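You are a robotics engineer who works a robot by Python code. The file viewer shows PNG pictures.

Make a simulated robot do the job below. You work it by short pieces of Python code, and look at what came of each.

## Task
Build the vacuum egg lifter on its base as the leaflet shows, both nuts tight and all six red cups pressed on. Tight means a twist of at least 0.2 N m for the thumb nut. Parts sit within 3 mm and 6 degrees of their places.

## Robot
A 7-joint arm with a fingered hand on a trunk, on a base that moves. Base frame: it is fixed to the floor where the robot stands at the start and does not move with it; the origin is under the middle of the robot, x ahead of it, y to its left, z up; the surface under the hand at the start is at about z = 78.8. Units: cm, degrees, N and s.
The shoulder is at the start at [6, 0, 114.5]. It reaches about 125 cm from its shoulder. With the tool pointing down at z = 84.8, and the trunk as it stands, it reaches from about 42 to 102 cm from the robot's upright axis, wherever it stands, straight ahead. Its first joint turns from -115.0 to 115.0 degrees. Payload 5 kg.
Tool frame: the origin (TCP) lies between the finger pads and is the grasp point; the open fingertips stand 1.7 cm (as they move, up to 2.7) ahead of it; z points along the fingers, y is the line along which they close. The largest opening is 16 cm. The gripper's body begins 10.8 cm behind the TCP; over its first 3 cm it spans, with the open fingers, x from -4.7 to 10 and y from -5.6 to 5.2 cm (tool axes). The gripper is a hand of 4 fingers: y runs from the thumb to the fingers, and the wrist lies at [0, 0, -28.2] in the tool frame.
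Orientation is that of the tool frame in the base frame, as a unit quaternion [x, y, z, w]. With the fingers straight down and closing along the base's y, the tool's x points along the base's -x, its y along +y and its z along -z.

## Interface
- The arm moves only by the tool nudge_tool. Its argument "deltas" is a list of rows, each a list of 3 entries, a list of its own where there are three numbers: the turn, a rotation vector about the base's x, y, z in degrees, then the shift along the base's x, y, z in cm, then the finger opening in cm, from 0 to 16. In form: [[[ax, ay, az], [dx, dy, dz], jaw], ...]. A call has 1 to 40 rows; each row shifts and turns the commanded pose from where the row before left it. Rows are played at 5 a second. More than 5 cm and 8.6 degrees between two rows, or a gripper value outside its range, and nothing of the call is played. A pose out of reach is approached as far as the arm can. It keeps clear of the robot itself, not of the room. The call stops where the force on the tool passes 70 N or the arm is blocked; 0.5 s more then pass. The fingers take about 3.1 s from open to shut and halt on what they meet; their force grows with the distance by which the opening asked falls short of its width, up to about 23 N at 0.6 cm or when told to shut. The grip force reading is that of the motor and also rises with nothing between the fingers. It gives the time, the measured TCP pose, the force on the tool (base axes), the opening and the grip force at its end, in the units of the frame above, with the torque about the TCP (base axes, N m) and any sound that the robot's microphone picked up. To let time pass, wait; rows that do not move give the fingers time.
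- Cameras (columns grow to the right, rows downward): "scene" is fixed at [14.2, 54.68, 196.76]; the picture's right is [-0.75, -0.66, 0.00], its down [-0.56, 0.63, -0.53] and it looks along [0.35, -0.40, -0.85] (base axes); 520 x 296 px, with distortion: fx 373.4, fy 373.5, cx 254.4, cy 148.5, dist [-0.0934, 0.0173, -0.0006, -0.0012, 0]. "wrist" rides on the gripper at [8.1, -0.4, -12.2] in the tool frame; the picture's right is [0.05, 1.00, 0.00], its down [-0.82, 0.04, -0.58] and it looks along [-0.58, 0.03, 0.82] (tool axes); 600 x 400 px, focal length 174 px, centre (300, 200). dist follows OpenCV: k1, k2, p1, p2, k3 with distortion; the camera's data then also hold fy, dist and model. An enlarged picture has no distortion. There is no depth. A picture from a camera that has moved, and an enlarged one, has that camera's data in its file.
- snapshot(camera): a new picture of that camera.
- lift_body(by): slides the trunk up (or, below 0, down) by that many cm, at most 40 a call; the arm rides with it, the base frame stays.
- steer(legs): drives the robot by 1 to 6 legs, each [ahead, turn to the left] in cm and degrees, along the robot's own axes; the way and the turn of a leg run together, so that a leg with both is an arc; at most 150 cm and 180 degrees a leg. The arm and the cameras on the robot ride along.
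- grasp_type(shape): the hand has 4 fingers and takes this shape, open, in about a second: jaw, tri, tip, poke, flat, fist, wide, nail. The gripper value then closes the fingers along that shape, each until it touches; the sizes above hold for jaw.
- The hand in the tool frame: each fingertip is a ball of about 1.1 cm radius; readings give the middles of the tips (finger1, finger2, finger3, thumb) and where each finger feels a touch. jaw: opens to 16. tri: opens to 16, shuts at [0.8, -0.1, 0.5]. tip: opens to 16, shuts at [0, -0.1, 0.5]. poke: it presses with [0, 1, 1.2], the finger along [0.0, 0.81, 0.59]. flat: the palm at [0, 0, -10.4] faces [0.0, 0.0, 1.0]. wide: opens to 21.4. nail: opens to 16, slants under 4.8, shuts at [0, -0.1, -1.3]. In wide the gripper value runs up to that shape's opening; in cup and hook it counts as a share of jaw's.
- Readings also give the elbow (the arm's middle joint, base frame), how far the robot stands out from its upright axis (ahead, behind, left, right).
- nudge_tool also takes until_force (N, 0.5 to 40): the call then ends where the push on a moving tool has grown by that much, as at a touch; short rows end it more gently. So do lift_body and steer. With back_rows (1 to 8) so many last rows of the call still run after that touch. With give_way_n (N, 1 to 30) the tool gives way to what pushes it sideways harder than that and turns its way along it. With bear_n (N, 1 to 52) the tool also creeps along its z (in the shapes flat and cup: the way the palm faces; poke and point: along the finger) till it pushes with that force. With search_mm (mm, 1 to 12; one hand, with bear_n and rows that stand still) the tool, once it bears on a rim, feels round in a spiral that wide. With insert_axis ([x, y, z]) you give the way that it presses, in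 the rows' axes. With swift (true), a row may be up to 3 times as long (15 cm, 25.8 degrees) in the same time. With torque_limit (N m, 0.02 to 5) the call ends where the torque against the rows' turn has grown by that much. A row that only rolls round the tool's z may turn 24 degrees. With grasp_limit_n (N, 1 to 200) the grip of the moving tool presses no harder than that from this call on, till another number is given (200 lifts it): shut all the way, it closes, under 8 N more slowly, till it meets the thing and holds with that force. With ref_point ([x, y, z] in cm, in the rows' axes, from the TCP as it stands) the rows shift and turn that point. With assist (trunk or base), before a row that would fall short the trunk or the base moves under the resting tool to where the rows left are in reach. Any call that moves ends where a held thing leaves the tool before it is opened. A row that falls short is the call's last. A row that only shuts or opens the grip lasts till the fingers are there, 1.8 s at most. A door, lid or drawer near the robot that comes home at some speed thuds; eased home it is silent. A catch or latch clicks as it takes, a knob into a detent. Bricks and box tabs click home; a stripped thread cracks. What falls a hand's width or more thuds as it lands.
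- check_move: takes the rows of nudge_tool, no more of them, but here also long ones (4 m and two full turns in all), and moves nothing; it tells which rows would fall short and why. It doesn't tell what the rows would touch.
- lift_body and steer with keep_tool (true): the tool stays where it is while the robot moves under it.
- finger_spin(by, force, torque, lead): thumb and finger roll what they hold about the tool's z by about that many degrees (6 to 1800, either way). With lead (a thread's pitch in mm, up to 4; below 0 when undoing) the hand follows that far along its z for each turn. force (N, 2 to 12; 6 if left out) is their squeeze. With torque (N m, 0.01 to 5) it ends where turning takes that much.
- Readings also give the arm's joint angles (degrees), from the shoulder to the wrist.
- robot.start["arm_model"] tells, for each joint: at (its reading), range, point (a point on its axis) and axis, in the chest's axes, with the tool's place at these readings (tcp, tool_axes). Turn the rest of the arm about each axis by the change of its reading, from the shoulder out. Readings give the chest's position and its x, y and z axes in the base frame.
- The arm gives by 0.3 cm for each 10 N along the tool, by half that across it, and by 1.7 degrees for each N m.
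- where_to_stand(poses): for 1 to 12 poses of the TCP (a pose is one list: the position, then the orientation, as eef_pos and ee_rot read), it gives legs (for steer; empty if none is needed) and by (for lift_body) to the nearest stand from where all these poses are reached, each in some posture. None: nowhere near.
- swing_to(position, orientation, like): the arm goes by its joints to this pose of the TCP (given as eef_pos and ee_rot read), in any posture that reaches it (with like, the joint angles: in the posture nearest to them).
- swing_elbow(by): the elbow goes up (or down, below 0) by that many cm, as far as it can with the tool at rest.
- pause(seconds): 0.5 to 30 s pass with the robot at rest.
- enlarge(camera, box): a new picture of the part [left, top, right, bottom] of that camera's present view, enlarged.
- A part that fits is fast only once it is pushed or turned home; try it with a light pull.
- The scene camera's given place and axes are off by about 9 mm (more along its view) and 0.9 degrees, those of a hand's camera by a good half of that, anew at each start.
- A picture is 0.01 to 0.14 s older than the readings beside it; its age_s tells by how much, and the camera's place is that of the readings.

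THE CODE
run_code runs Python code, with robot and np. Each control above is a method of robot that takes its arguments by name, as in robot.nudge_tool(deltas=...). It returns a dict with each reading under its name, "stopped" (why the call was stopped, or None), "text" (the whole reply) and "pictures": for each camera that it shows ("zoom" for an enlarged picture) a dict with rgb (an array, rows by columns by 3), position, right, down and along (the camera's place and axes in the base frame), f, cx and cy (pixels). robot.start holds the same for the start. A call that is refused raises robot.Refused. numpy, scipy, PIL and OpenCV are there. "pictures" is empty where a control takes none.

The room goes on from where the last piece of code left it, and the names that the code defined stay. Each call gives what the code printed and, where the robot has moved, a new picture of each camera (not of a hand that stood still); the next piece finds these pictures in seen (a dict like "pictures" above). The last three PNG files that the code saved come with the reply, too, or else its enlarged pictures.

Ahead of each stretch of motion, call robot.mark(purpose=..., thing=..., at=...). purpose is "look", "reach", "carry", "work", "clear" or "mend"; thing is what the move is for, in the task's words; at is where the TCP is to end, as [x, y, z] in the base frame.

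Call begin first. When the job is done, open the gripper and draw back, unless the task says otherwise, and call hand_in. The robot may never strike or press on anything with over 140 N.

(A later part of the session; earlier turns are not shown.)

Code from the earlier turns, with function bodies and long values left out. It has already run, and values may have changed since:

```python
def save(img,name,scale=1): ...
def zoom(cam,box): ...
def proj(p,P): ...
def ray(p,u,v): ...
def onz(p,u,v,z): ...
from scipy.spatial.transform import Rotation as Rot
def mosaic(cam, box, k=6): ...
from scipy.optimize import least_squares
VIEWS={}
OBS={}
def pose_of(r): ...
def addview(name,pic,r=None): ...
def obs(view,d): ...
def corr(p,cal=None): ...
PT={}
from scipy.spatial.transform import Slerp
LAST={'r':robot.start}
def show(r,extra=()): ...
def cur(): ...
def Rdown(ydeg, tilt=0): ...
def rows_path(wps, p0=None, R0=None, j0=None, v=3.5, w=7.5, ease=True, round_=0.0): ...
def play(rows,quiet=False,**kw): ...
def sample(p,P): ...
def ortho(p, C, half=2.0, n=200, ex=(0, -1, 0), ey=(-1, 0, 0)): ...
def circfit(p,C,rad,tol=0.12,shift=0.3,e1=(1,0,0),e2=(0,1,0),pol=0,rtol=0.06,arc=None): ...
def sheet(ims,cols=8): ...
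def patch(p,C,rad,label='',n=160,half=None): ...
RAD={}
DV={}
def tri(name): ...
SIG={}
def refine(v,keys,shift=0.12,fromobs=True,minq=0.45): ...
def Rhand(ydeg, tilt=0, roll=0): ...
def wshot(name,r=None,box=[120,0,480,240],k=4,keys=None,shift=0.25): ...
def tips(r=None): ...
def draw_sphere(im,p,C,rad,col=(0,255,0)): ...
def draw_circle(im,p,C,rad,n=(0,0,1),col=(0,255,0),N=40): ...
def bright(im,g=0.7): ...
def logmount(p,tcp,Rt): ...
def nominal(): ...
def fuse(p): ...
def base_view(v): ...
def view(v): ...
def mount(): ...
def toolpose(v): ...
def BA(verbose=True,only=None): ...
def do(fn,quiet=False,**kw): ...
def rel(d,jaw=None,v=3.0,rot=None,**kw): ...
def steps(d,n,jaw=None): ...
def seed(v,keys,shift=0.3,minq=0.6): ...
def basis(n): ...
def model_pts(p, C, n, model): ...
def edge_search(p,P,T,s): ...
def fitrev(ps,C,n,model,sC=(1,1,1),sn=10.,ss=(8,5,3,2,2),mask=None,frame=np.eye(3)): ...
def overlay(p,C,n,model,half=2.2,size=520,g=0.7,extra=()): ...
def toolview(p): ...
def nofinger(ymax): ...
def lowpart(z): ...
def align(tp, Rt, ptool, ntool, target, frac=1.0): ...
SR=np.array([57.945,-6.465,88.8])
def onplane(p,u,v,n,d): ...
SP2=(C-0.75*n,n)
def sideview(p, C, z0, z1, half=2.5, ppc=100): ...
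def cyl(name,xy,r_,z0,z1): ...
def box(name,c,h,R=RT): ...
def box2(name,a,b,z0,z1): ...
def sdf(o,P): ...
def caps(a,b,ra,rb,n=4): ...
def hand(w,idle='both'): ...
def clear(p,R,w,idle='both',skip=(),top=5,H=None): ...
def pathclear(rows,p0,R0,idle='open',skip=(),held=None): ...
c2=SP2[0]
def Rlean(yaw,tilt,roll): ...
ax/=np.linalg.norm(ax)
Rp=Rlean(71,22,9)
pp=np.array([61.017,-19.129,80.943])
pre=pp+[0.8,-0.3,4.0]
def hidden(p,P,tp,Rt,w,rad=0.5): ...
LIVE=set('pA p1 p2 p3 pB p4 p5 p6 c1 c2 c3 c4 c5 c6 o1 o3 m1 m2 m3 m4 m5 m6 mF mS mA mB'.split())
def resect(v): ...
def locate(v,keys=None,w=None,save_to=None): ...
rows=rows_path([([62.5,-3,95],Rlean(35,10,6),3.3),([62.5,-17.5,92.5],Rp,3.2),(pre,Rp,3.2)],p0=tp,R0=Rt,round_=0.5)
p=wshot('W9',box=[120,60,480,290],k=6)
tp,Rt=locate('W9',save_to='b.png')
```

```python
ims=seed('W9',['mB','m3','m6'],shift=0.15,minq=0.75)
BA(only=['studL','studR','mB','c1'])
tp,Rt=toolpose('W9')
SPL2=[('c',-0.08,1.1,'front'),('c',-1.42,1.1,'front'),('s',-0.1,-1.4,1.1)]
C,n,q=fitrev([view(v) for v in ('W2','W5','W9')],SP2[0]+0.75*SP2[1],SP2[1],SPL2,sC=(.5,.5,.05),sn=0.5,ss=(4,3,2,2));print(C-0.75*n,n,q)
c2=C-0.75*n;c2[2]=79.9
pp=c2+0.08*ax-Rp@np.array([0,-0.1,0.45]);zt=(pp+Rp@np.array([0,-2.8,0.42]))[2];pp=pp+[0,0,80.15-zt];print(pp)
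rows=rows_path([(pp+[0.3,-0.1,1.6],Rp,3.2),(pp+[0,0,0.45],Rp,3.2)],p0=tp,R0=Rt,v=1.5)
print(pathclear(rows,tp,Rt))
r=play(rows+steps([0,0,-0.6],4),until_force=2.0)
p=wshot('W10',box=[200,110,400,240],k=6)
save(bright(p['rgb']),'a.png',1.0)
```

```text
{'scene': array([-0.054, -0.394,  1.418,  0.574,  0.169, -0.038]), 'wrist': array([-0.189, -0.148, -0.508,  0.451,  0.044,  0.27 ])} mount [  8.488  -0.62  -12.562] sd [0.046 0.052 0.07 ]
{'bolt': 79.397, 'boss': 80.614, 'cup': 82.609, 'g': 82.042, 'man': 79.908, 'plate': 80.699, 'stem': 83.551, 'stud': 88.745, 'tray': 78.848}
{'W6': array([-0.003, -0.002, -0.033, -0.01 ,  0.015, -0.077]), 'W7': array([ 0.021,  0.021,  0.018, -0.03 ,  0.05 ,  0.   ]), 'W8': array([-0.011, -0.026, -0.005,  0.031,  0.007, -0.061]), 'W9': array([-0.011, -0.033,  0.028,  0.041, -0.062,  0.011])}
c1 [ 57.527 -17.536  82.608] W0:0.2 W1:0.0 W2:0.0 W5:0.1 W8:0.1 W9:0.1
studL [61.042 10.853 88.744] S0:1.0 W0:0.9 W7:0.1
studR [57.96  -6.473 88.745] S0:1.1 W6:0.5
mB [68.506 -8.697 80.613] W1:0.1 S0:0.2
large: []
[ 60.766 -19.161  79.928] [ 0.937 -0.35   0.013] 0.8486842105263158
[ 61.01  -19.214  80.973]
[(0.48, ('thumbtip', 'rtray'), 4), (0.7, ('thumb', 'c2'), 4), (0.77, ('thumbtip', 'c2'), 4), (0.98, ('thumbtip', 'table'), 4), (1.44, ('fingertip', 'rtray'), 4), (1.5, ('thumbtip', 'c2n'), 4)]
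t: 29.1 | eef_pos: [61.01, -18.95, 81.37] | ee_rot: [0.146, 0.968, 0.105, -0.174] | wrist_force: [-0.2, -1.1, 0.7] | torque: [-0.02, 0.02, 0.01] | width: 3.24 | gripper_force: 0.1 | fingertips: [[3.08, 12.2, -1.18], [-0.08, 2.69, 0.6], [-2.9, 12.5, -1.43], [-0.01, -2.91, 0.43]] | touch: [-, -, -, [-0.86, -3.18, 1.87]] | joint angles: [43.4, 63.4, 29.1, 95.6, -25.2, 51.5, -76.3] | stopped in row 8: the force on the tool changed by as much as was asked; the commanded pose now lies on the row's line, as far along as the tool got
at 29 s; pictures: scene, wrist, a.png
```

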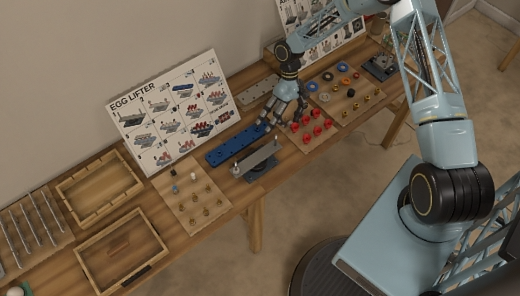

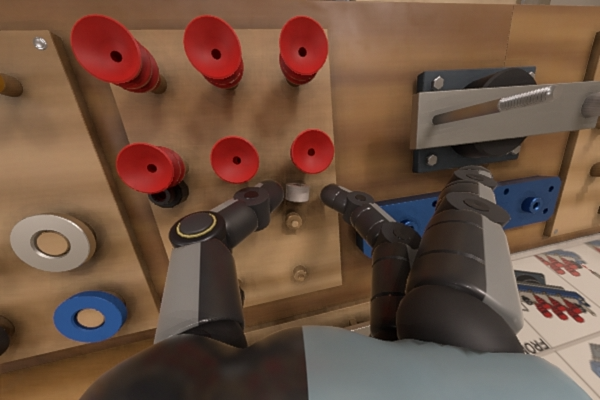

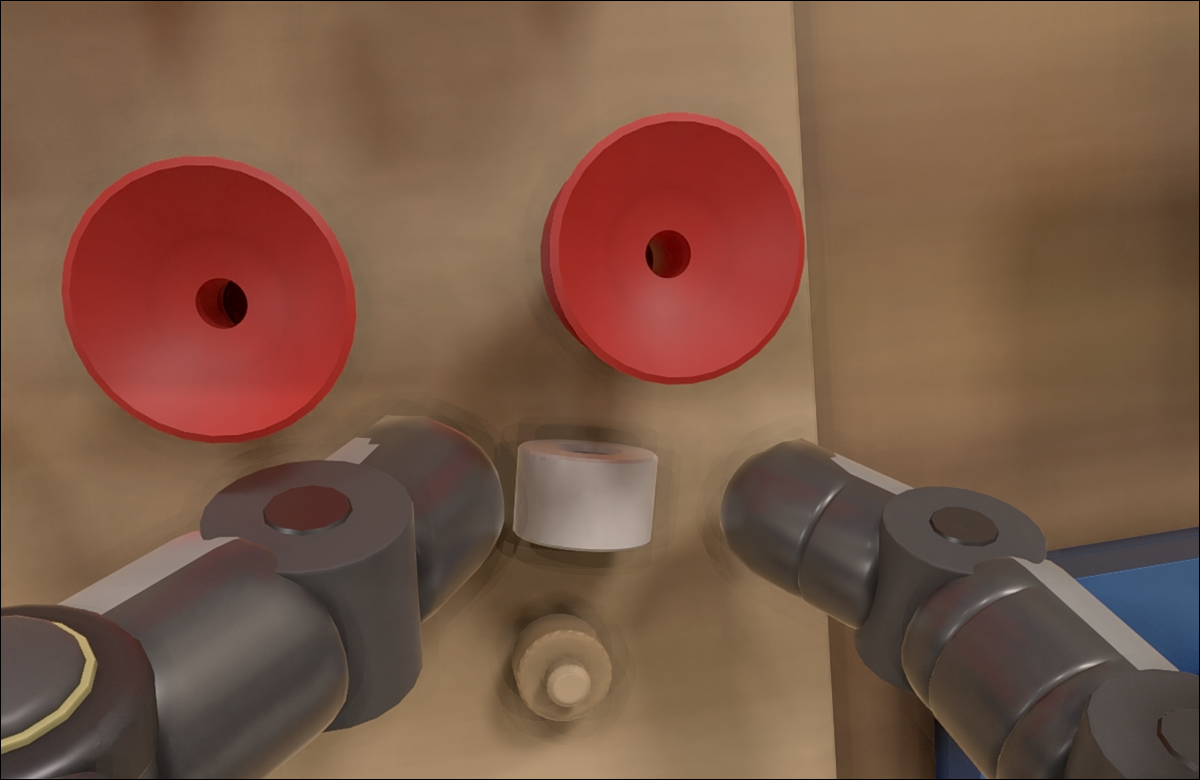

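```python
tp,Rt=locate('W10')
print('spacer in tool',(c2-tp)@Rt, 'axis',ax@Rt)
piv=tp+Rt@np.array([-0.86,-3.18,1.87])
dR=Rot.from_rotvec(np.radians(4.5)*Rdown(71)[:,0]).as_matrix()
R2=dR@Rt;p2=piv+dR@(tp-piv)-0.32*Rdown(71)[:,1]+[0,0,0.02]
print('after',(c2-p2)@R2,clear(p2,R2,2.8,'open'),clear(p2,R2,2.2))
rows=rows_path([(p2,R2,2.8)],p0=tp,R0=Rt,ease=False,w=2.5)
r=play(rows+[[[0,0,0],[0,0,0],1.4]],grasp_limit_n=8)
p=wshot('W11',box=[200,110,400,240],k=6)
save(bright(p['rgb']),'a.png',1.0)
```

```text
W10 n 2 rms 0.13 dropped [] DV [-0.012 -0.019 -0.032  0.011 -0.011  0.012] tcp [ 61.016 -19.099  81.397]
spacer in tool [-0.341 -0.367  1.434] axis [-0.924 -0.048 -0.379]
after [-0.277 -0.105  1.272] [(0.48, 'thumbtip', 'rtray'), (0.64, 'idle3', 'bossB'), (0.78, 'thumb', 'c2'), (0.84, 'thumbtip', 'c2'), (0.98, 'thumbtip', 'table')] [(-0.65, 'idle3', 'man'), (-0.35, 'idle3', 'bossB'), (0.51, 'thumbtip', 'rtray'), (0.76, 'idle1', 'bar'), (0.89, 'thumb', 'c2')]
t: 31.2 | eef_pos: [61.0, -19.12, 81.26] | ee_rot: [0.155, 0.969, 0.068, -0.18] | wrist_force: [0.5, 0.1, 3.4] | torque: [0.19, -0.1, -0.01] | width: 1.54 | gripper_force: 5.2 | fingertips: [[3.0, 11.39, -0.49], [-0.04, 1.56, 0.62], [-3.03, 11.2, -0.61], [-0.03, -1.9, 0.31]] | touch: [-, [-0.08, 0.96, 0.92], [-3.41, 11.44, 0.17], [-0.06, -0.93, 0.68]] | joint angles: [40.0, 62.4, 26.6, 95.8, -26.6, 51.3, -72.5]
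at 31 s; pictures: scene, wrist, a.png
```

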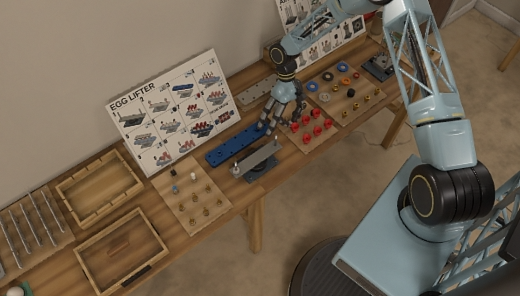

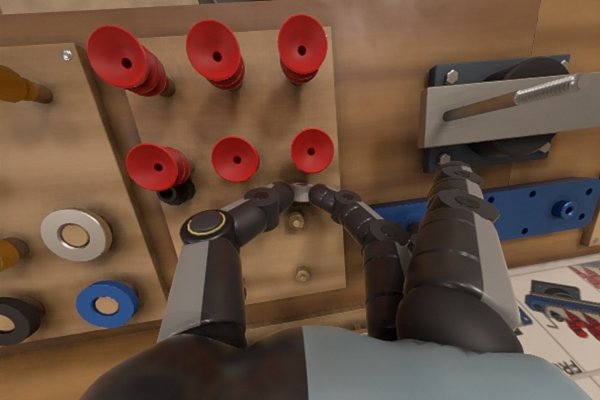

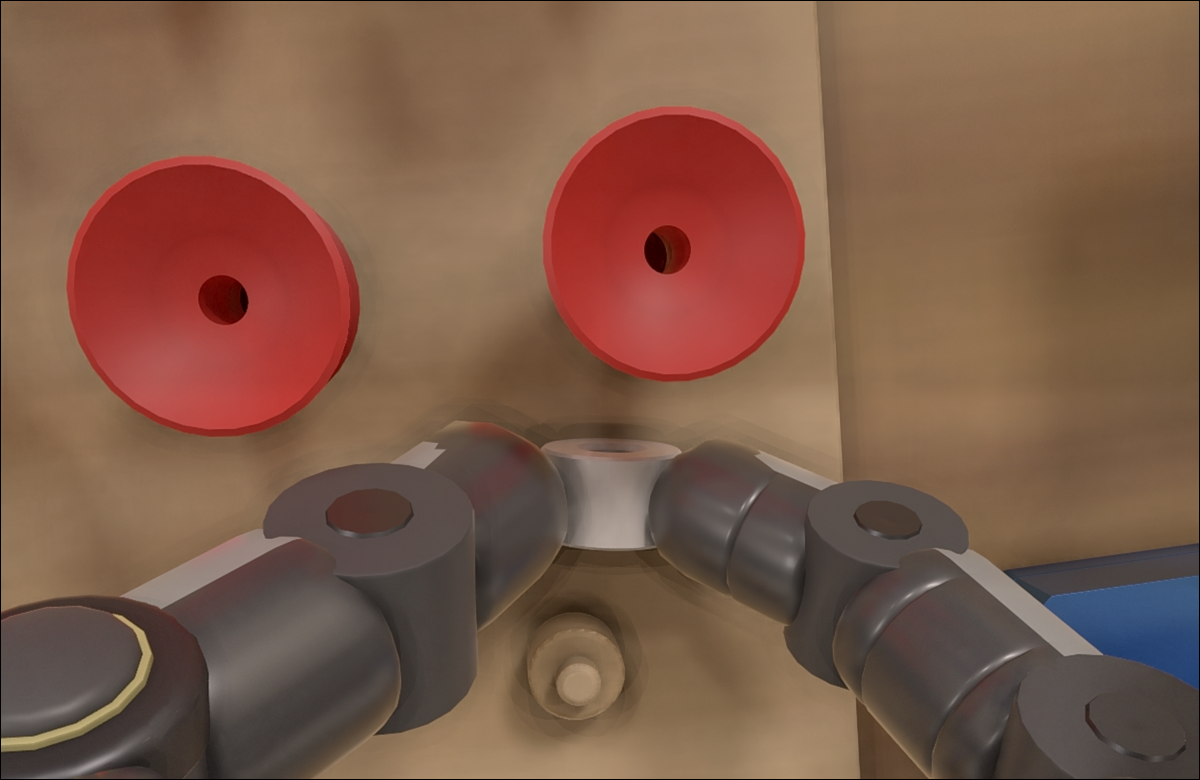

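```python
r=play([[[0,0,0],[0,0,0],2.1]])
r=play(steps([0,0,-0.45],3),until_force=3.0)
r=play([[[0,0,0],[0,0,0],1.0]],grasp_limit_n=8)
p=wshot('W11',box=[200,110,400,240],k=6)
save(bright(p['rgb']),'a.png',1.0)
```

```text
t: 32.5 | eef_pos: [61.03, -19.13, 81.16] | ee_rot: [0.156, 0.969, 0.07, -0.179] | wrist_force: [-0.4, -0.8, 1.6] | mean force: [-0.82, -1.22, 2.39] | torque: [0.14, -0.05, -0.02] | width: 1.94 | gripper_force: 0.0 | fingertips: [[3.0, 11.39, -0.49], [0.14, 1.9, 0.58], [-2.96, 11.4, -0.59], [0.02, -2.2, 0.34]] | touch: [-, -, [-3.41, 11.48, 0.25], -] | joint angles: [40.1, 62.5, 26.6, 95.9, -26.6, 51.2, -72.6]
t: 33.8 | eef_pos: [61.14, -19.13, 81.08] | ee_rot: [0.155, 0.969, 0.072, -0.178] | wrist_force: [-0.3, 0.5, 2.8] | torque: [0.27, -0.12, 0.05] | width: 1.92 | gripper_force: 0.1 | fingertips: [[3.0, 11.39, -0.49], [0.14, 1.9, 0.58], [-3.02, 11.33, -0.66], [0.02, -2.2, 0.34]] | touch: [-, -, [-3.47, 11.46, 0.28], -] | joint angles: [40.2, 62.6, 26.7, 95.7, -26.5, 51.1, -72.8] | stopped in row 3: the force on the tool changed by as much as was asked; the commanded pose now lies on the row's line, as far along as the tool got
t: 34.9 | eef_pos: [61.16, -19.16, 81.08] | ee_rot: [0.155, 0.969, 0.069, -0.18] | wrist_force: [-0.4, 1.2, 2.3] | mean force: [0.04, 0.2, 1.43] | torque: [0.2, -0.14, -0.01] | width: 1.67 | gripper_force: 5.2 | fingertips: [[3.03, 11.27, -0.59], [0.04, 1.71, 0.52], [-2.93, 11.63, -0.7], [0.0, -1.95, 0.31]] | touch: [-, [-0.11, 0.9, 0.89], [-3.41, 11.47, 0.04], [-0.13, -0.98, 0.74]] | joint angles: [40.0, 62.6, 26.5, 95.7, -26.6, 51.3, -72.5]
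at 35 s; pictures: scene, wrist, a.png
```

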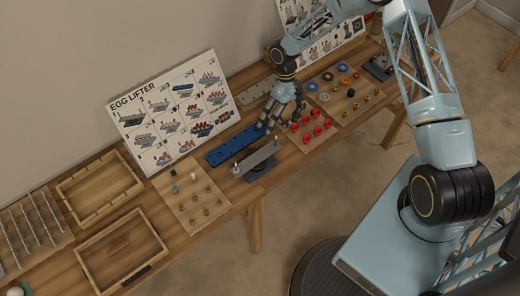

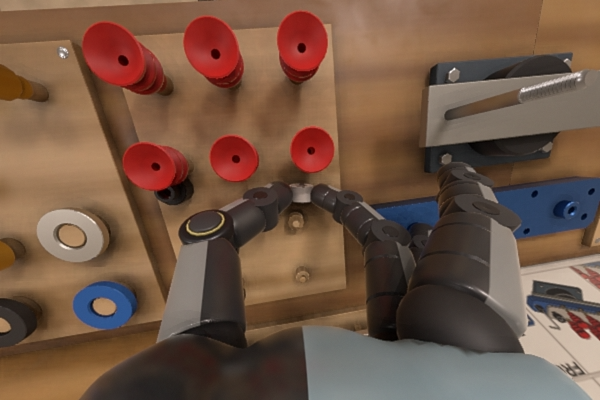

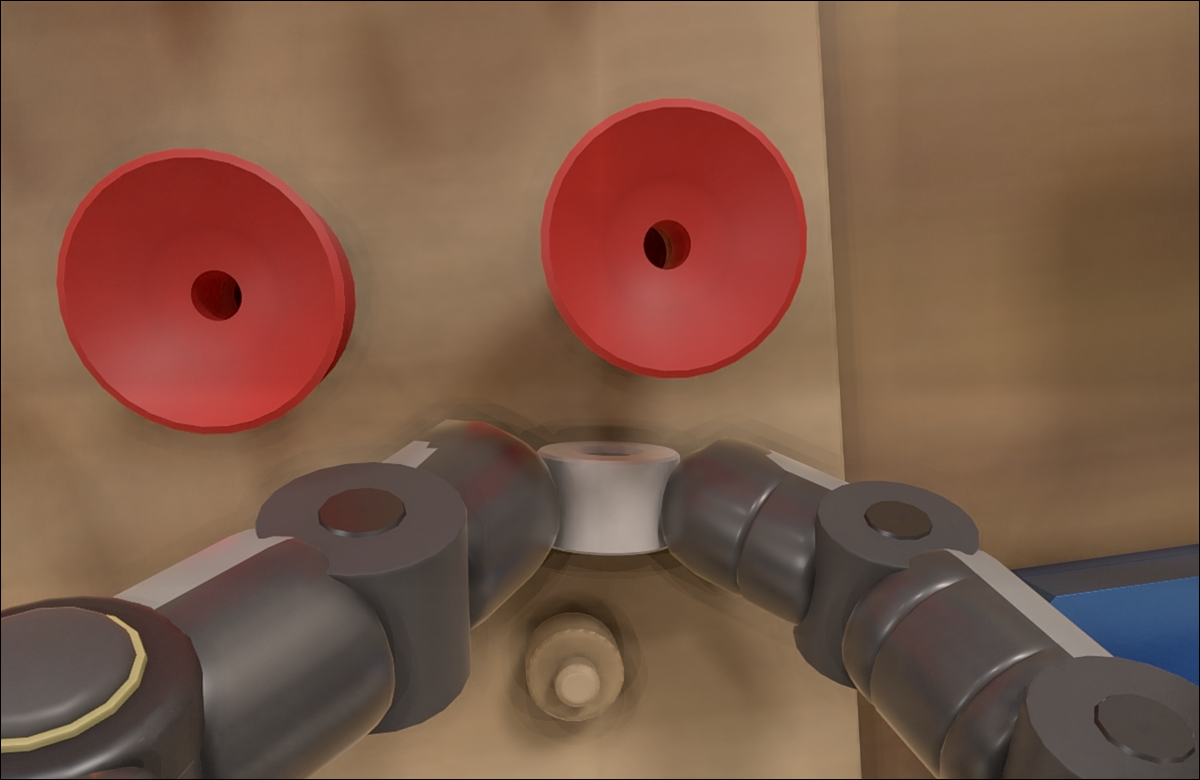

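```python
robot.mark(purpose='carry',thing='second spacer to the right stud',at=[57.4,-6.7,84.5])
r=play(steps([0,0,0.4],1)+steps([0.05,0,0.8],1)+steps([0.1,0,0.8],1))
p=wshot('W12',box=[250,160,350,226],k=6)
save(bright(p['rgb']),'a.png',1.5)
```

```text
t: 36.0 | eef_pos: [61.19, -19.11, 83.06] | ee_rot: [0.156, 0.969, 0.068, -0.18] | wrist_force: [0.2, 0.2, -0.7] | torque: [-0.02, 0.02, -0.02] | width: 1.55 | gripper_force: 2.9 | fingertips: [[2.9, 10.3, 0.02], [0.04, 1.71, 0.52], [-3.01, 10.35, -0.02], [0.0, -1.95, 0.31]] | touch: [-, [-0.11, 1.01, 0.93], -, [-0.06, -1.03, 0.73]] | joint angles: [40.2, 60.8, 27.0, 96.3, -26.0, 52.4, -72.6]
at 36 s; pictures: scene, wrist, a.png
```

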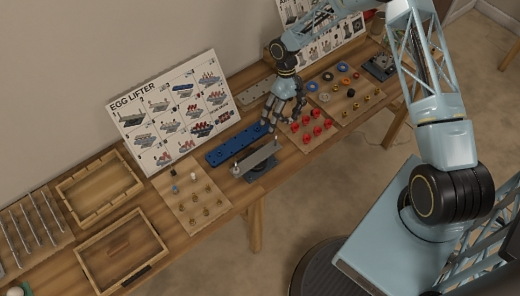

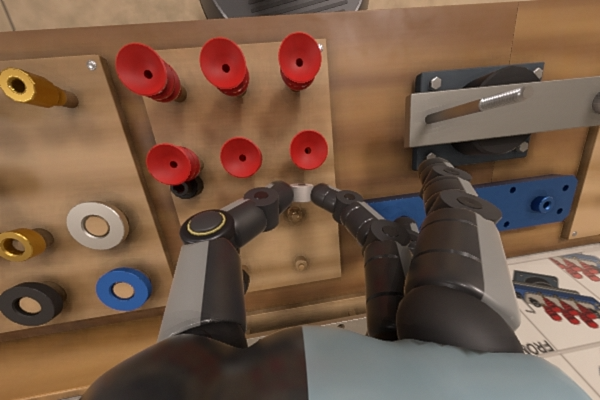

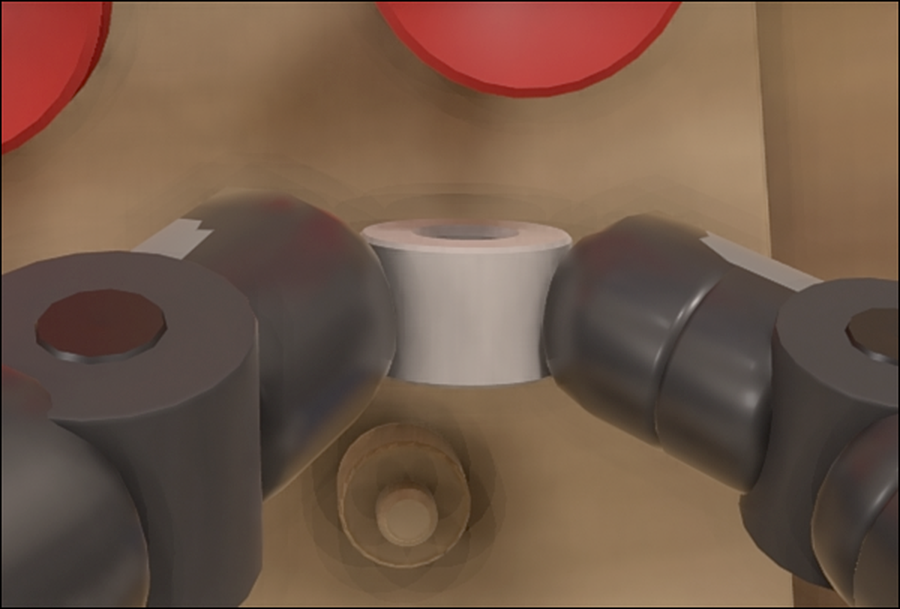

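```python
def inhand(v,C,n,model,ymax=9,**kw):
    pt=toolview(VIEWS[v]);C,n,q=fitrev(pt,C,n,model,mask=nofinger(ymax),**kw);print('in hand',C,n,round(q,2));return C,n,overlay(pt,C,n,model,2.0)
SPH=[('c',-0.08,1.1,'all'),('c',0,0.53,'all'),('c',-1.42,1.1,'front')]
tp,Rt=locate('W11')
n0=-ax@Rt;C0=(c2-tp)@Rt+0.75*n0;print(C0,n0)
a=inhand('W11',C0,n0,SPH,0.85,ss=(6,4,3,2,2),sn=3)
b=inhand('W12',a[0],a[1],SPH,0.85,ss=(6,4,3,2,2),sn=3)
r=play(steps([0.3,0,2.4],3))
p=wshot('W13',box=[250,160,350,226],k=6)
c=inhand('W13',b[0],b[1],SPH,0.85,ss=(6,4,3,2,2),sn=3)
save(sheet([a[2],b[2],c[2]]),'a.png')
```

```text
W11 n 2 rms 0.11 dropped [] DV [ 0.014  0.003  0.035 -0.005  0.01   0.003] tcp [ 61.102 -19.16   81.142]
[ 0.534 -0.172  1.54 ] [0.926 0.046 0.374]
in hand [ 1.151 -0.149  0.418] [ 0.907 -0.031  0.42 ] 0.43
in hand [ 0.962 -0.078  0.759] [ 0.902 -0.026  0.431] 0.55
t: 37.1 | eef_pos: [61.44, -19.16, 85.25] | ee_rot: [0.156, 0.969, 0.068, -0.18] | wrist_force: [0.2, 0.1, -0.5] | torque: [-0.01, -0.01, -0.02] | width: 1.55 | gripper_force: 3.4 | fingertips: [[2.95, 10.68, -0.27], [0.04, 1.71, 0.52], [-3.01, 10.83, -0.24], [0.0, -1.95, 0.31]] | touch: [-, [-0.11, 1.02, 0.94], -, [-0.11, -1.05, 0.85]] | joint angles: [40.6, 58.8, 27.8, 96.7, -25.2, 53.9, -72.8]
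in hand [ 0.985 -0.135  0.735] [ 0.909 -0.042  0.415] 0.53
at 37 s; pictures: scene, wrist, a.png
```

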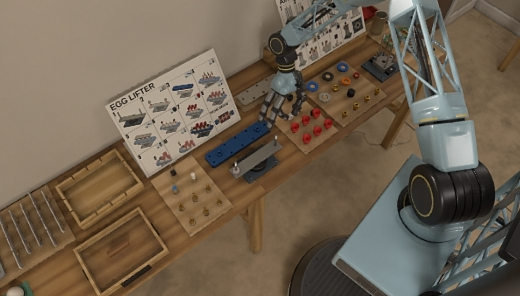

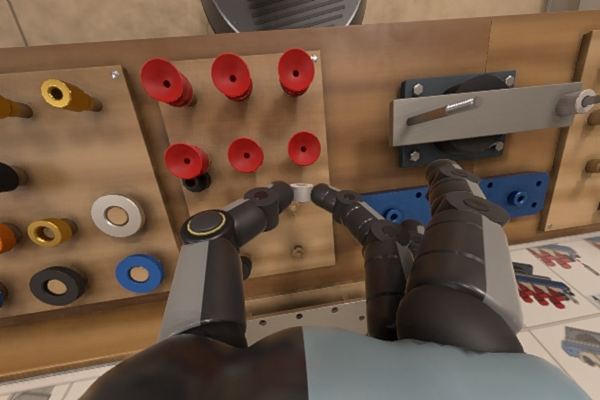

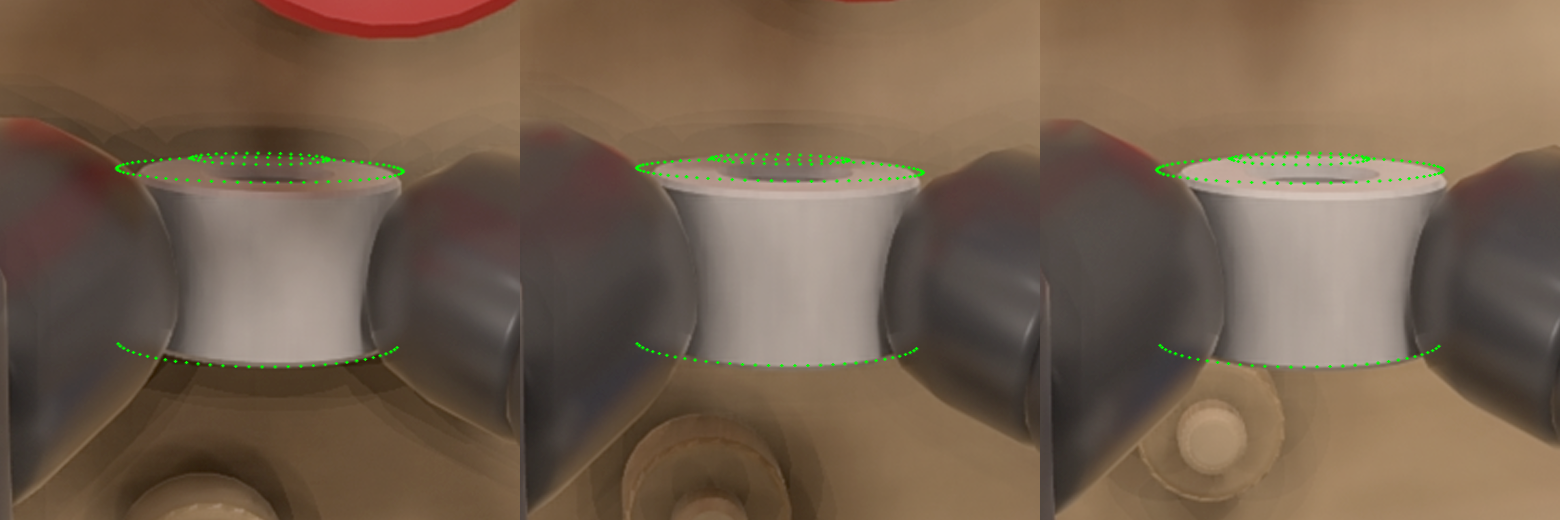

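```python
def multifit(ps,C,n,model,offs,**kw):
    best=None
    for o in offs:
        res=fitrev(ps,np.array(C)+o,n,model,**kw)
        if best is None or res[2]>best[2]: best=res
    return best
pt=toolview(VIEWS['W13'])
SPH=[('c',-0.08,1.1,'front'),('c',0,1.02,'back'),('c',0,0.53,'all'),('c',-1.42,1.1,'front')]
offs=[n0*a+np.array([0,b,0]) for a in (-0.15,0,0.15) for b in (-0.05,0.1,0.2)]
C,n,q=multifit(pt,C0,n0,SPH,offs,ss=(3,2,2),sn=3,sC=(.1,.2,.1),mask=lambda p,P:(np.abs(P[:,1])<0.8)|(P[:,0]>0.45))
print(C,n,q);save(overlay(pt,C,n,SPH,1.6,700),'a.png')
H2=(C,n)
```

```text
[0.398 0.01  1.571] [ 0.925 -0.023  0.379] 0.6274509803921569
at 37 s; pictures: a.png
```

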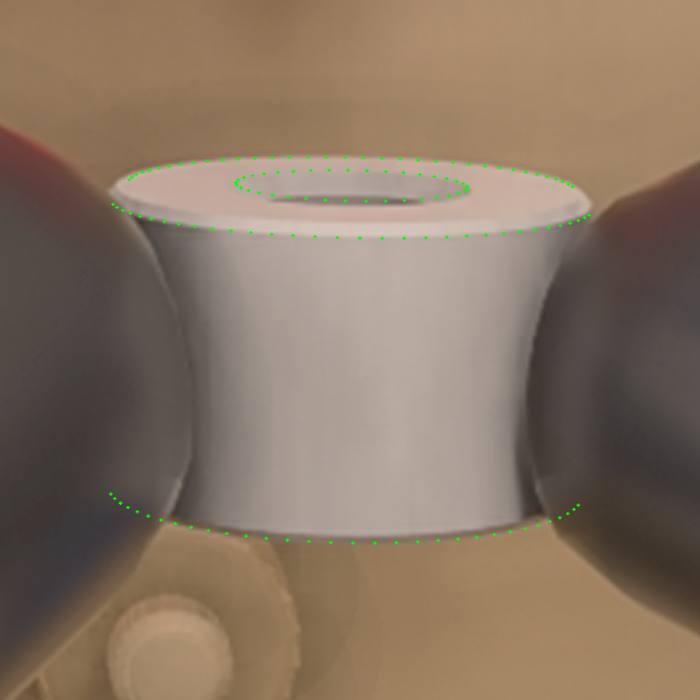

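```python
SL=np.array([PT['studL'][0],PT['studL'][1],88.75]);SR=np.array([PT['studR'][0],PT['studR'][1],88.75])
tp,Rt=toolpose('W13')
ph,Rh=align(None,Rdown(108,-68),H2[0],-H2[1],SR+[0,0,0.9]);print(ph,Rh@H2[1])
Rmid=Slerp([0,1],Rot.from_matrix([Rt,Rh]))
wps=[(tp+[0.3,0,5],Rmid(0.05).as_matrix(),1.0),([60.5,-16,95],Rmid(0.4).as_matrix(),1.0),([57.5,-9,94.5],Rmid(0.9).as_matrix(),1.0),(ph+[0,0,1.5],Rh,1.0),(ph,Rh,1.0)]
rows=rows_path(wps,p0=tp,R0=Rt,round_=0.5,v=2.5,w=6)
held=(1.6,[[-0.3,0,1.3,1.3]])
print(len(rows),pathclear(rows,tp,Rt,'both',held=held))
print(robot.check_move(deltas=rows+steps([0,0,-6],2))['text'])
for dz in (-3,-5,-6,-7): print(dz,clear(ph+[0,0,dz],Rh,1.8,skip=[('thumbtip','studR'),('fingertip','studR')]))
```

```text
[56.73  -6.907 90.613] [ 0.  0. -1.]
19 [(0.3, ('held', 'studR'), 18), (1.06, ('fingertip', 'studR'), 18), (1.12, ('thumbtip', 'studR'), 18), (1.68, ('held', 'c1'), 0), (2.45, ('thumbtip', 'c2'), 0), (2.58, ('thumbtip', 'c1'), 0)]
every row is in reach
fingertips at the last pose, as now bent (base frame): [[52.1, 3.0, 82.3], [56.7, -5.0, 84.5], [54.3, 3.7, 87.8], [57.6, -8.6, 84.6]]
-3 [(2.67, 'finger', 'studR'), (2.73, 'thumb', 'studR'), (2.9, 'idle1', 'pedestal')]
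-5 [(1.67, 'idle1', 'pedestal'), (1.82, 'thumbtip', 'bar'), (2.03, 'fingertip', 'bar'), (2.53, 'idle1', 'baseplate'), (2.67, 'finger', 'studR')]
-6 [(0.86, 'thumbtip', 'bar'), (1.03, 'fingertip', 'bar'), (1.45, 'idle1', 'pedestal'), (1.63, 'idle1', 'baseplate'), (1.85, 'thumb', 'c4')]
-7 [(-0.05, 'thumbtip', 'bar'), (0.03, 'fingertip', 'bar'), (0.82, 'idle1', 'baseplate'), (1.06, 'thumb', 'c4'), (1.37, 'finger', 'bar')]
at 37 s; pictures: scene, wrist
```

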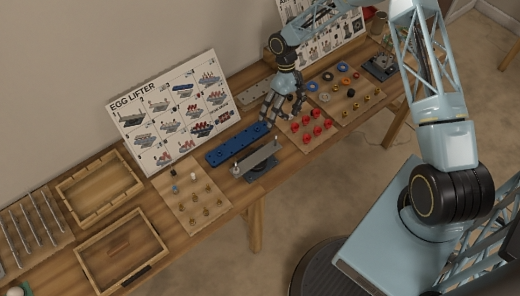

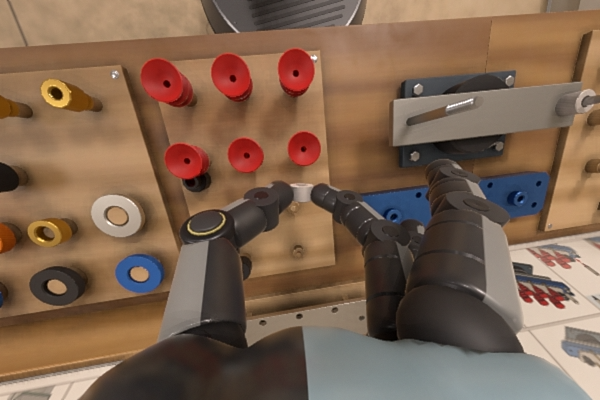

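```python
r=play(rows)
p=wshot('W14',box=[200,80,400,240],k=6)
save(bright(p['rgb']),'a.png',1.0)
S14=mosaic('scene',[232,110,318,159]);addview('S14',S14);save(bright(S14['rgb']),'b.png',2.5)
```

```text
t: 41.4 | eef_pos: [56.64, -6.74, 90.71] | ee_rot: [-0.123, 0.82, 0.097, 0.551] | wrist_force: [-0.2, 0.0, -0.2] | torque: [-0.02, 0.01, -0.03] | width: 1.31 | gripper_force: 3.5 | fingertips: [[3.0, 10.08, 0.17], [-0.05, 1.72, 0.72], [-2.96, 10.1, 0.08], [-0.05, -1.96, 0.37]] | touch: [-, [-0.1, 0.93, 0.87], -, [-0.18, -0.9, 0.78]] | joint angles: [47.1, 63.3, 14.5, 144.2, -45.7, -74.3, -119.0]
at 41 s; pictures: scene, wrist, a.png, b.png
```

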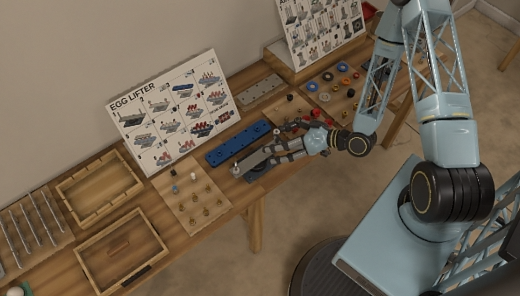

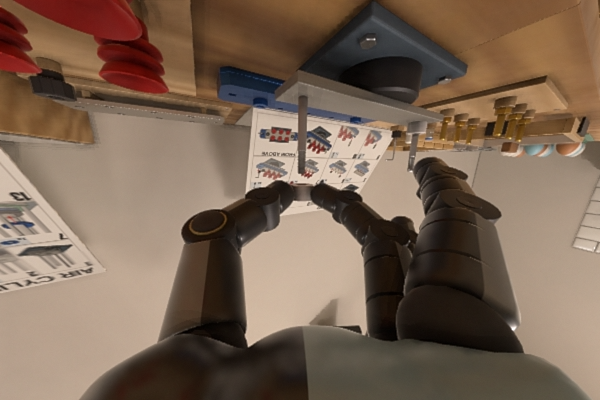

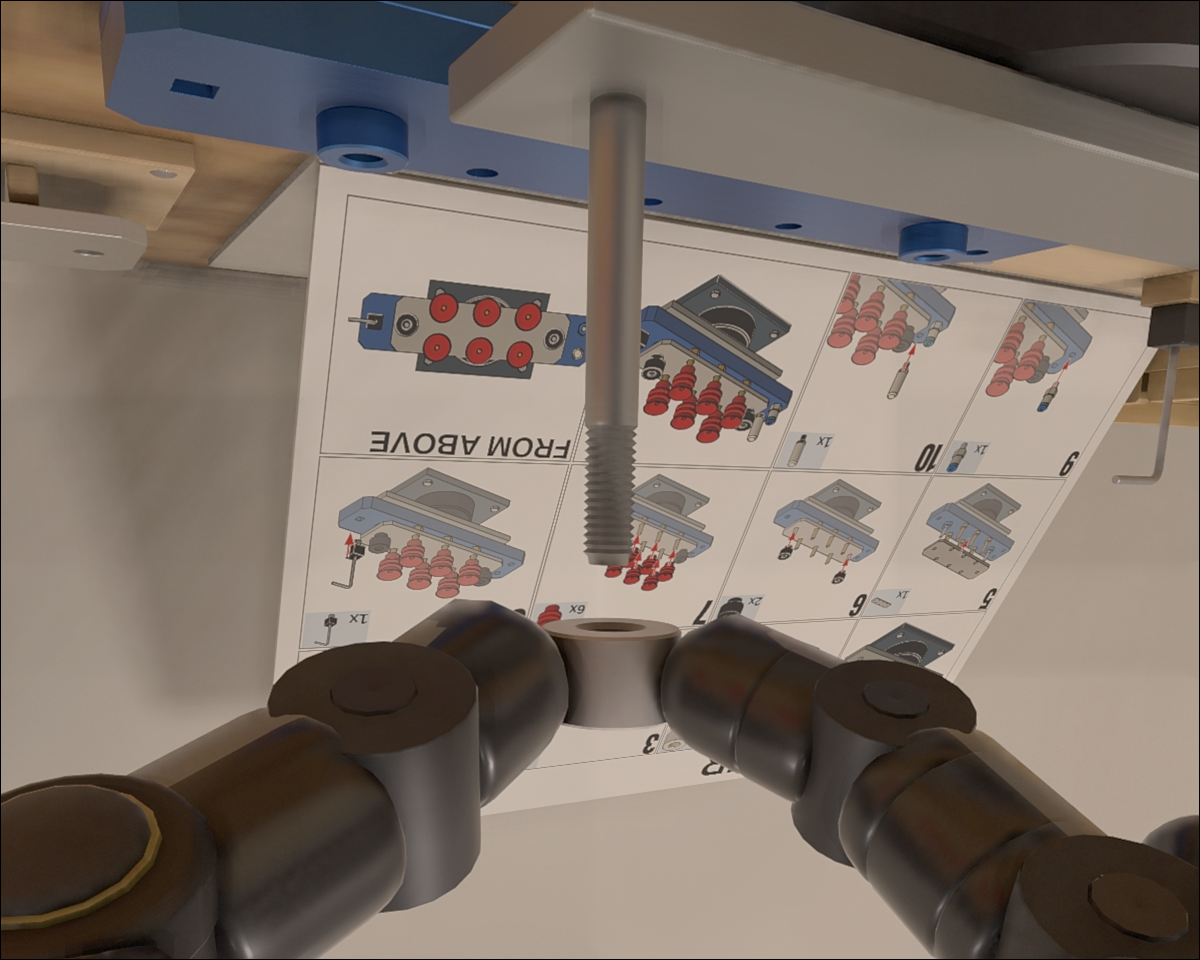

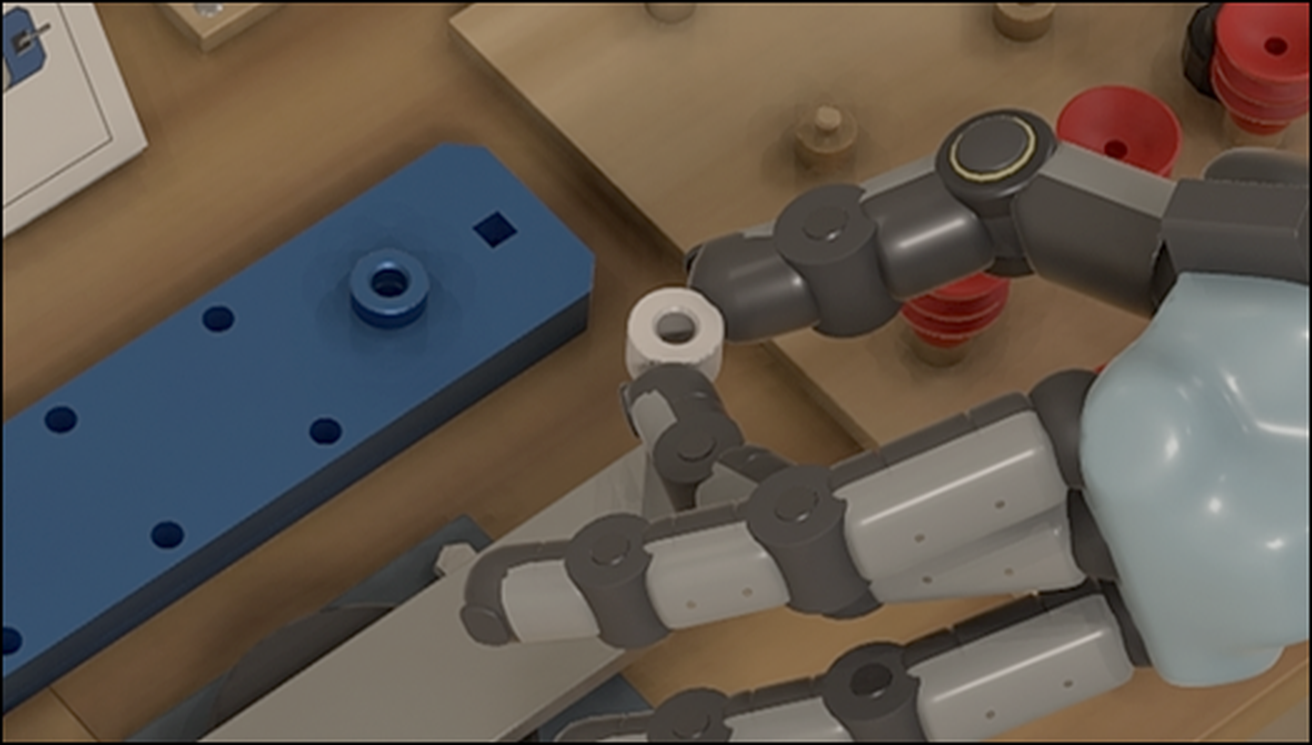

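```python
for k in ('mB','m3','m6','m2','m5'):
    Cc,rr,q=circfit(view('S14'),PT[k],RAD[k][0],shift=0.3,pol=1);print(k,Cc-PT[k],q)
obs('W14',dict(studR=(608,562.5),mB=(362,159),m3=(482,173),m1=(788,226),msq=(195,89),spl=(163,174),pA=(88,253)))
print(resect('W14'),DV['W14']);tp,Rt=toolpose('W14');print(tp)
STUD=[('s',-1.9,-6.2,0.4),('c',0,0.29,'all'),('c',-6.4,0.4,'front')]
Cs,ns,q=fitrev(view('W14'),SR,[0,0,1],STUD,sn=0.2,sC=(.05,.05,.1),ss=(4,3,2));print('stud',Cs,ns,q)
SPB=[('c',0,1.02,'all'),('c',0,0.53,'all'),('c',-1.5,0.53,'all'),('c',-1.5,1.04,'all'),('c',-0.08,1.1,'front'),('c',-1.42,1.1,'front')]
C0=tp+Rt@H2[0];n0=Rt@H2[1]
def mk(p,P):
    if p['cam']=='scene': return (P[:,2]>C0[2]+1.35)
    T=(P-tp)@Rt;r_=np.linalg.norm((P-C0)[:,:2],axis=1)
    return (P[:,2]<C0[2]+0.3)|((np.abs(T[:,1])<0.75)&(r_>1.07)&(T[:,2]<1))
offs=[np.array([a,b,c]) for a in (-.1,.1) for b in (-.1,.1) for c in (-.08,.08)]
C,n,q=multifit([view('W14'),view('S14')],C0,n0,SPB,offs,ss=(3,2,2),sn=3,sC=(.3,.3,.3),mask=mk)
print(C0,n0,'->',C,n,q,'tool',(C-tp)@Rt)
save(sheet([overlay(view('W14'),C,n,SPB,1.8),overlay(view('S14'),C,n,SPB,1.8),overlay(view('W14'),Cs,ns,STUD,3.6)]),'a.png')
```

```text
mB [-0.     0.013  0.   ] 0.9666666666666667
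m3 [-0.012  0.012  0.   ] 1.0
m6 [-0.005  0.008  0.   ] 1.0
m2 [0.015 0.01  0.   ] 1.0
m5 [ 0.012 -0.005  0.   ] 1.0
{'pA': np.float64(0.28876310176892434), 'spl': np.float64(1.5584657394082675), 'studR': np.float64(0.547498837270005), 'mB': np.float64(1.7323529982026327), 'm3': np.float64(1.2222965374409511), 'msq': np.float64(2.396745201453328), 'm1': np.float64(0.7136107522209197)} [ 0.015 -0.007  0.043 -0.098  0.033  0.027]
[56.701 -6.842 90.735]
stud [57.974 -6.465 88.787] [-0.002 -0.002  1.   ] 0.7898089171974523
[57.935 -6.408 89.779] [ 0.005  0.002 -1.   ] -> [57.939 -6.363 89.713] [ 0.032  0.016 -0.999] 0.5294117647058824 tool [0.453 0.05  1.613]
at 41 s; pictures: a.png
```

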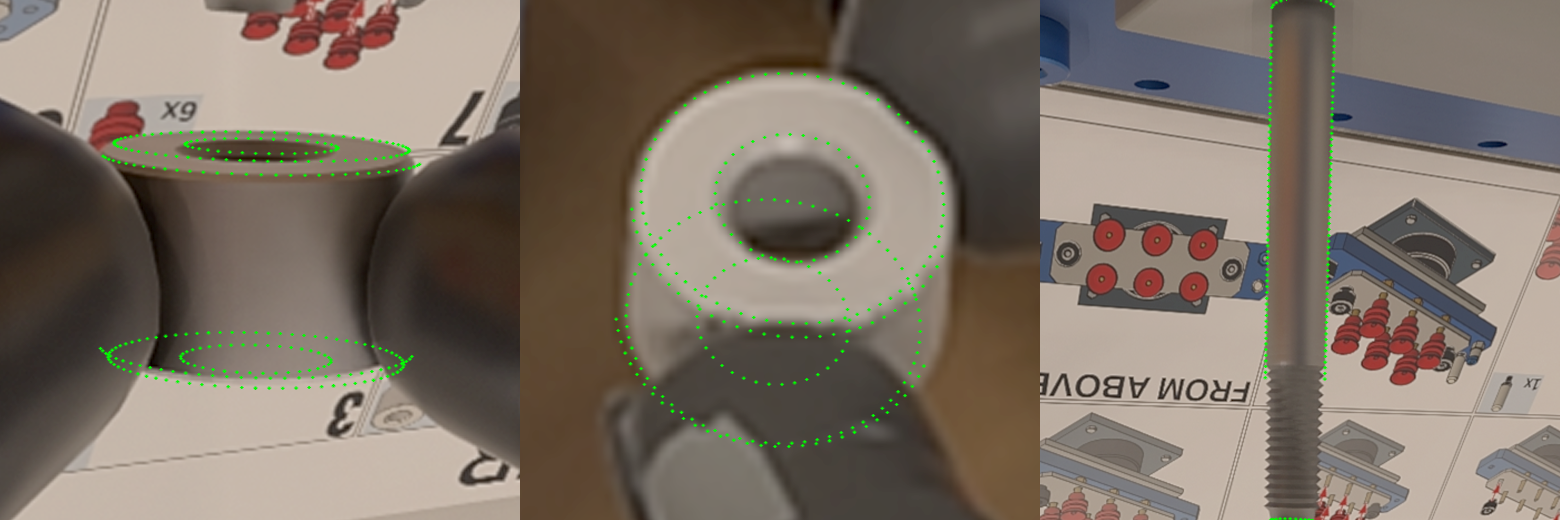

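```python
r=play([[[0,0,0],[0.03,-0.09,-0.4],1.0]]+steps([0,0,-1.5],6)+steps([0,0,-5.0],10),until_force=2.0)
p=wshot('W15',box=[200,110,400,270],k=6)
save(bright(p['rgb']),'a.png',0.8)
```

```text
t: 44.2 | eef_pos: [56.67, -6.96, 87.58] | ee_rot: [-0.123, 0.821, 0.097, 0.549] | wrist_force: [-1.0, 1.6, 0.7] | torque: [0.02, -0.01, 0.02] | width: 1.39 | gripper_force: 3.3 | fingertips: [[2.99, 10.66, -0.21], [-0.01, 1.73, 0.59], [-3.01, 10.75, -0.2], [0.04, -1.94, 0.29]] | touch: [-, [-0.11, 0.85, 0.95], -, [-0.08, -0.8, 0.8]] | joint angles: [46.4, 67.5, 13.1, 141.5, -46.6, -75.5, -119.9] | stopped in row 12: the force on the tool changed by as much as was asked; the commanded pose now lies on the row's line, as far along as the tool got
at 44 s; pictures: scene, wrist, a.png
```

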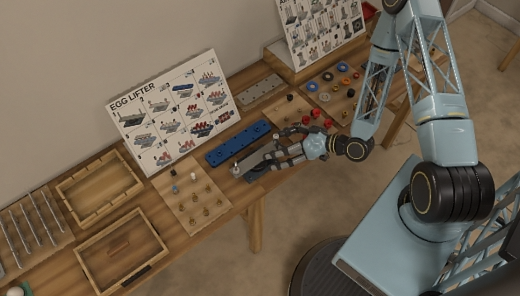

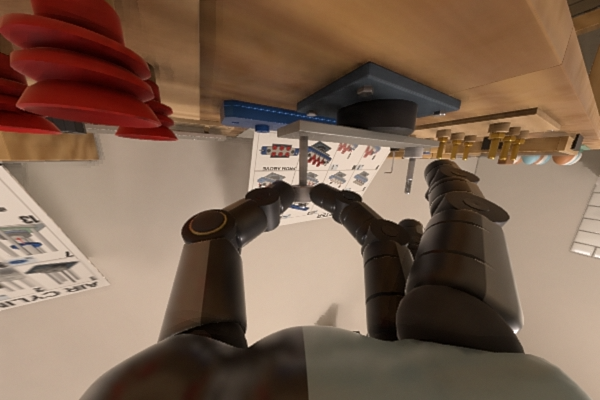

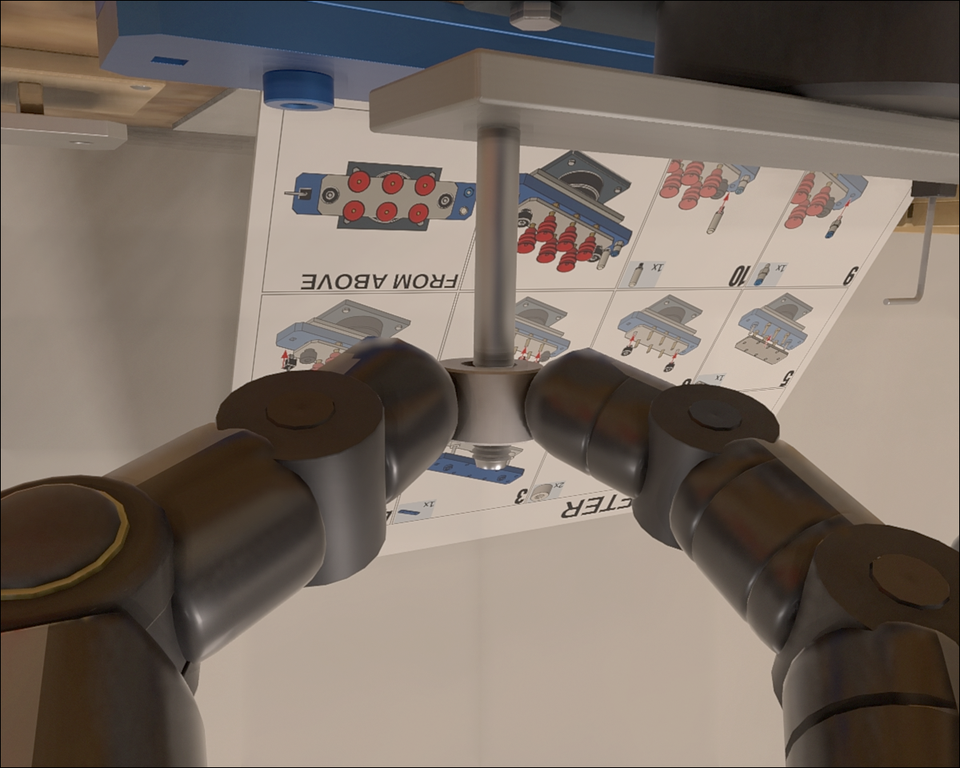

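```python
r=play(steps([-0.04,0.08,-0.6],1)+steps([0,0,-2.4],4)+steps([0,0,-1.0],4),until_force=3.0)
p=wshot('W15',box=[200,110,400,270],k=4)
save(bright(p['rgb']),'a.png',1.0)
```

```text
t: 46.7 | eef_pos: [56.55, -6.71, 83.53] | ee_rot: [-0.123, 0.821, 0.097, 0.549] | wrist_force: [-1.8, -0.3, 0.5] | torque: [0.03, 0.03, -0.03] | width: 1.51 | gripper_force: 2.8 | fingertips: [[2.98, 10.56, -0.2], [-0.02, 1.62, 0.61], [-3.09, 10.61, -0.21], [0.04, -1.94, 0.29]] | touch: [-, [-0.08, 0.78, 0.9], -, [-0.12, -0.9, 0.67]] | joint angles: [45.4, 72.8, 11.9, 137.9, -47.2, -77.1, -121.0]
at 47 s; pictures: scene, wrist, a.png
```

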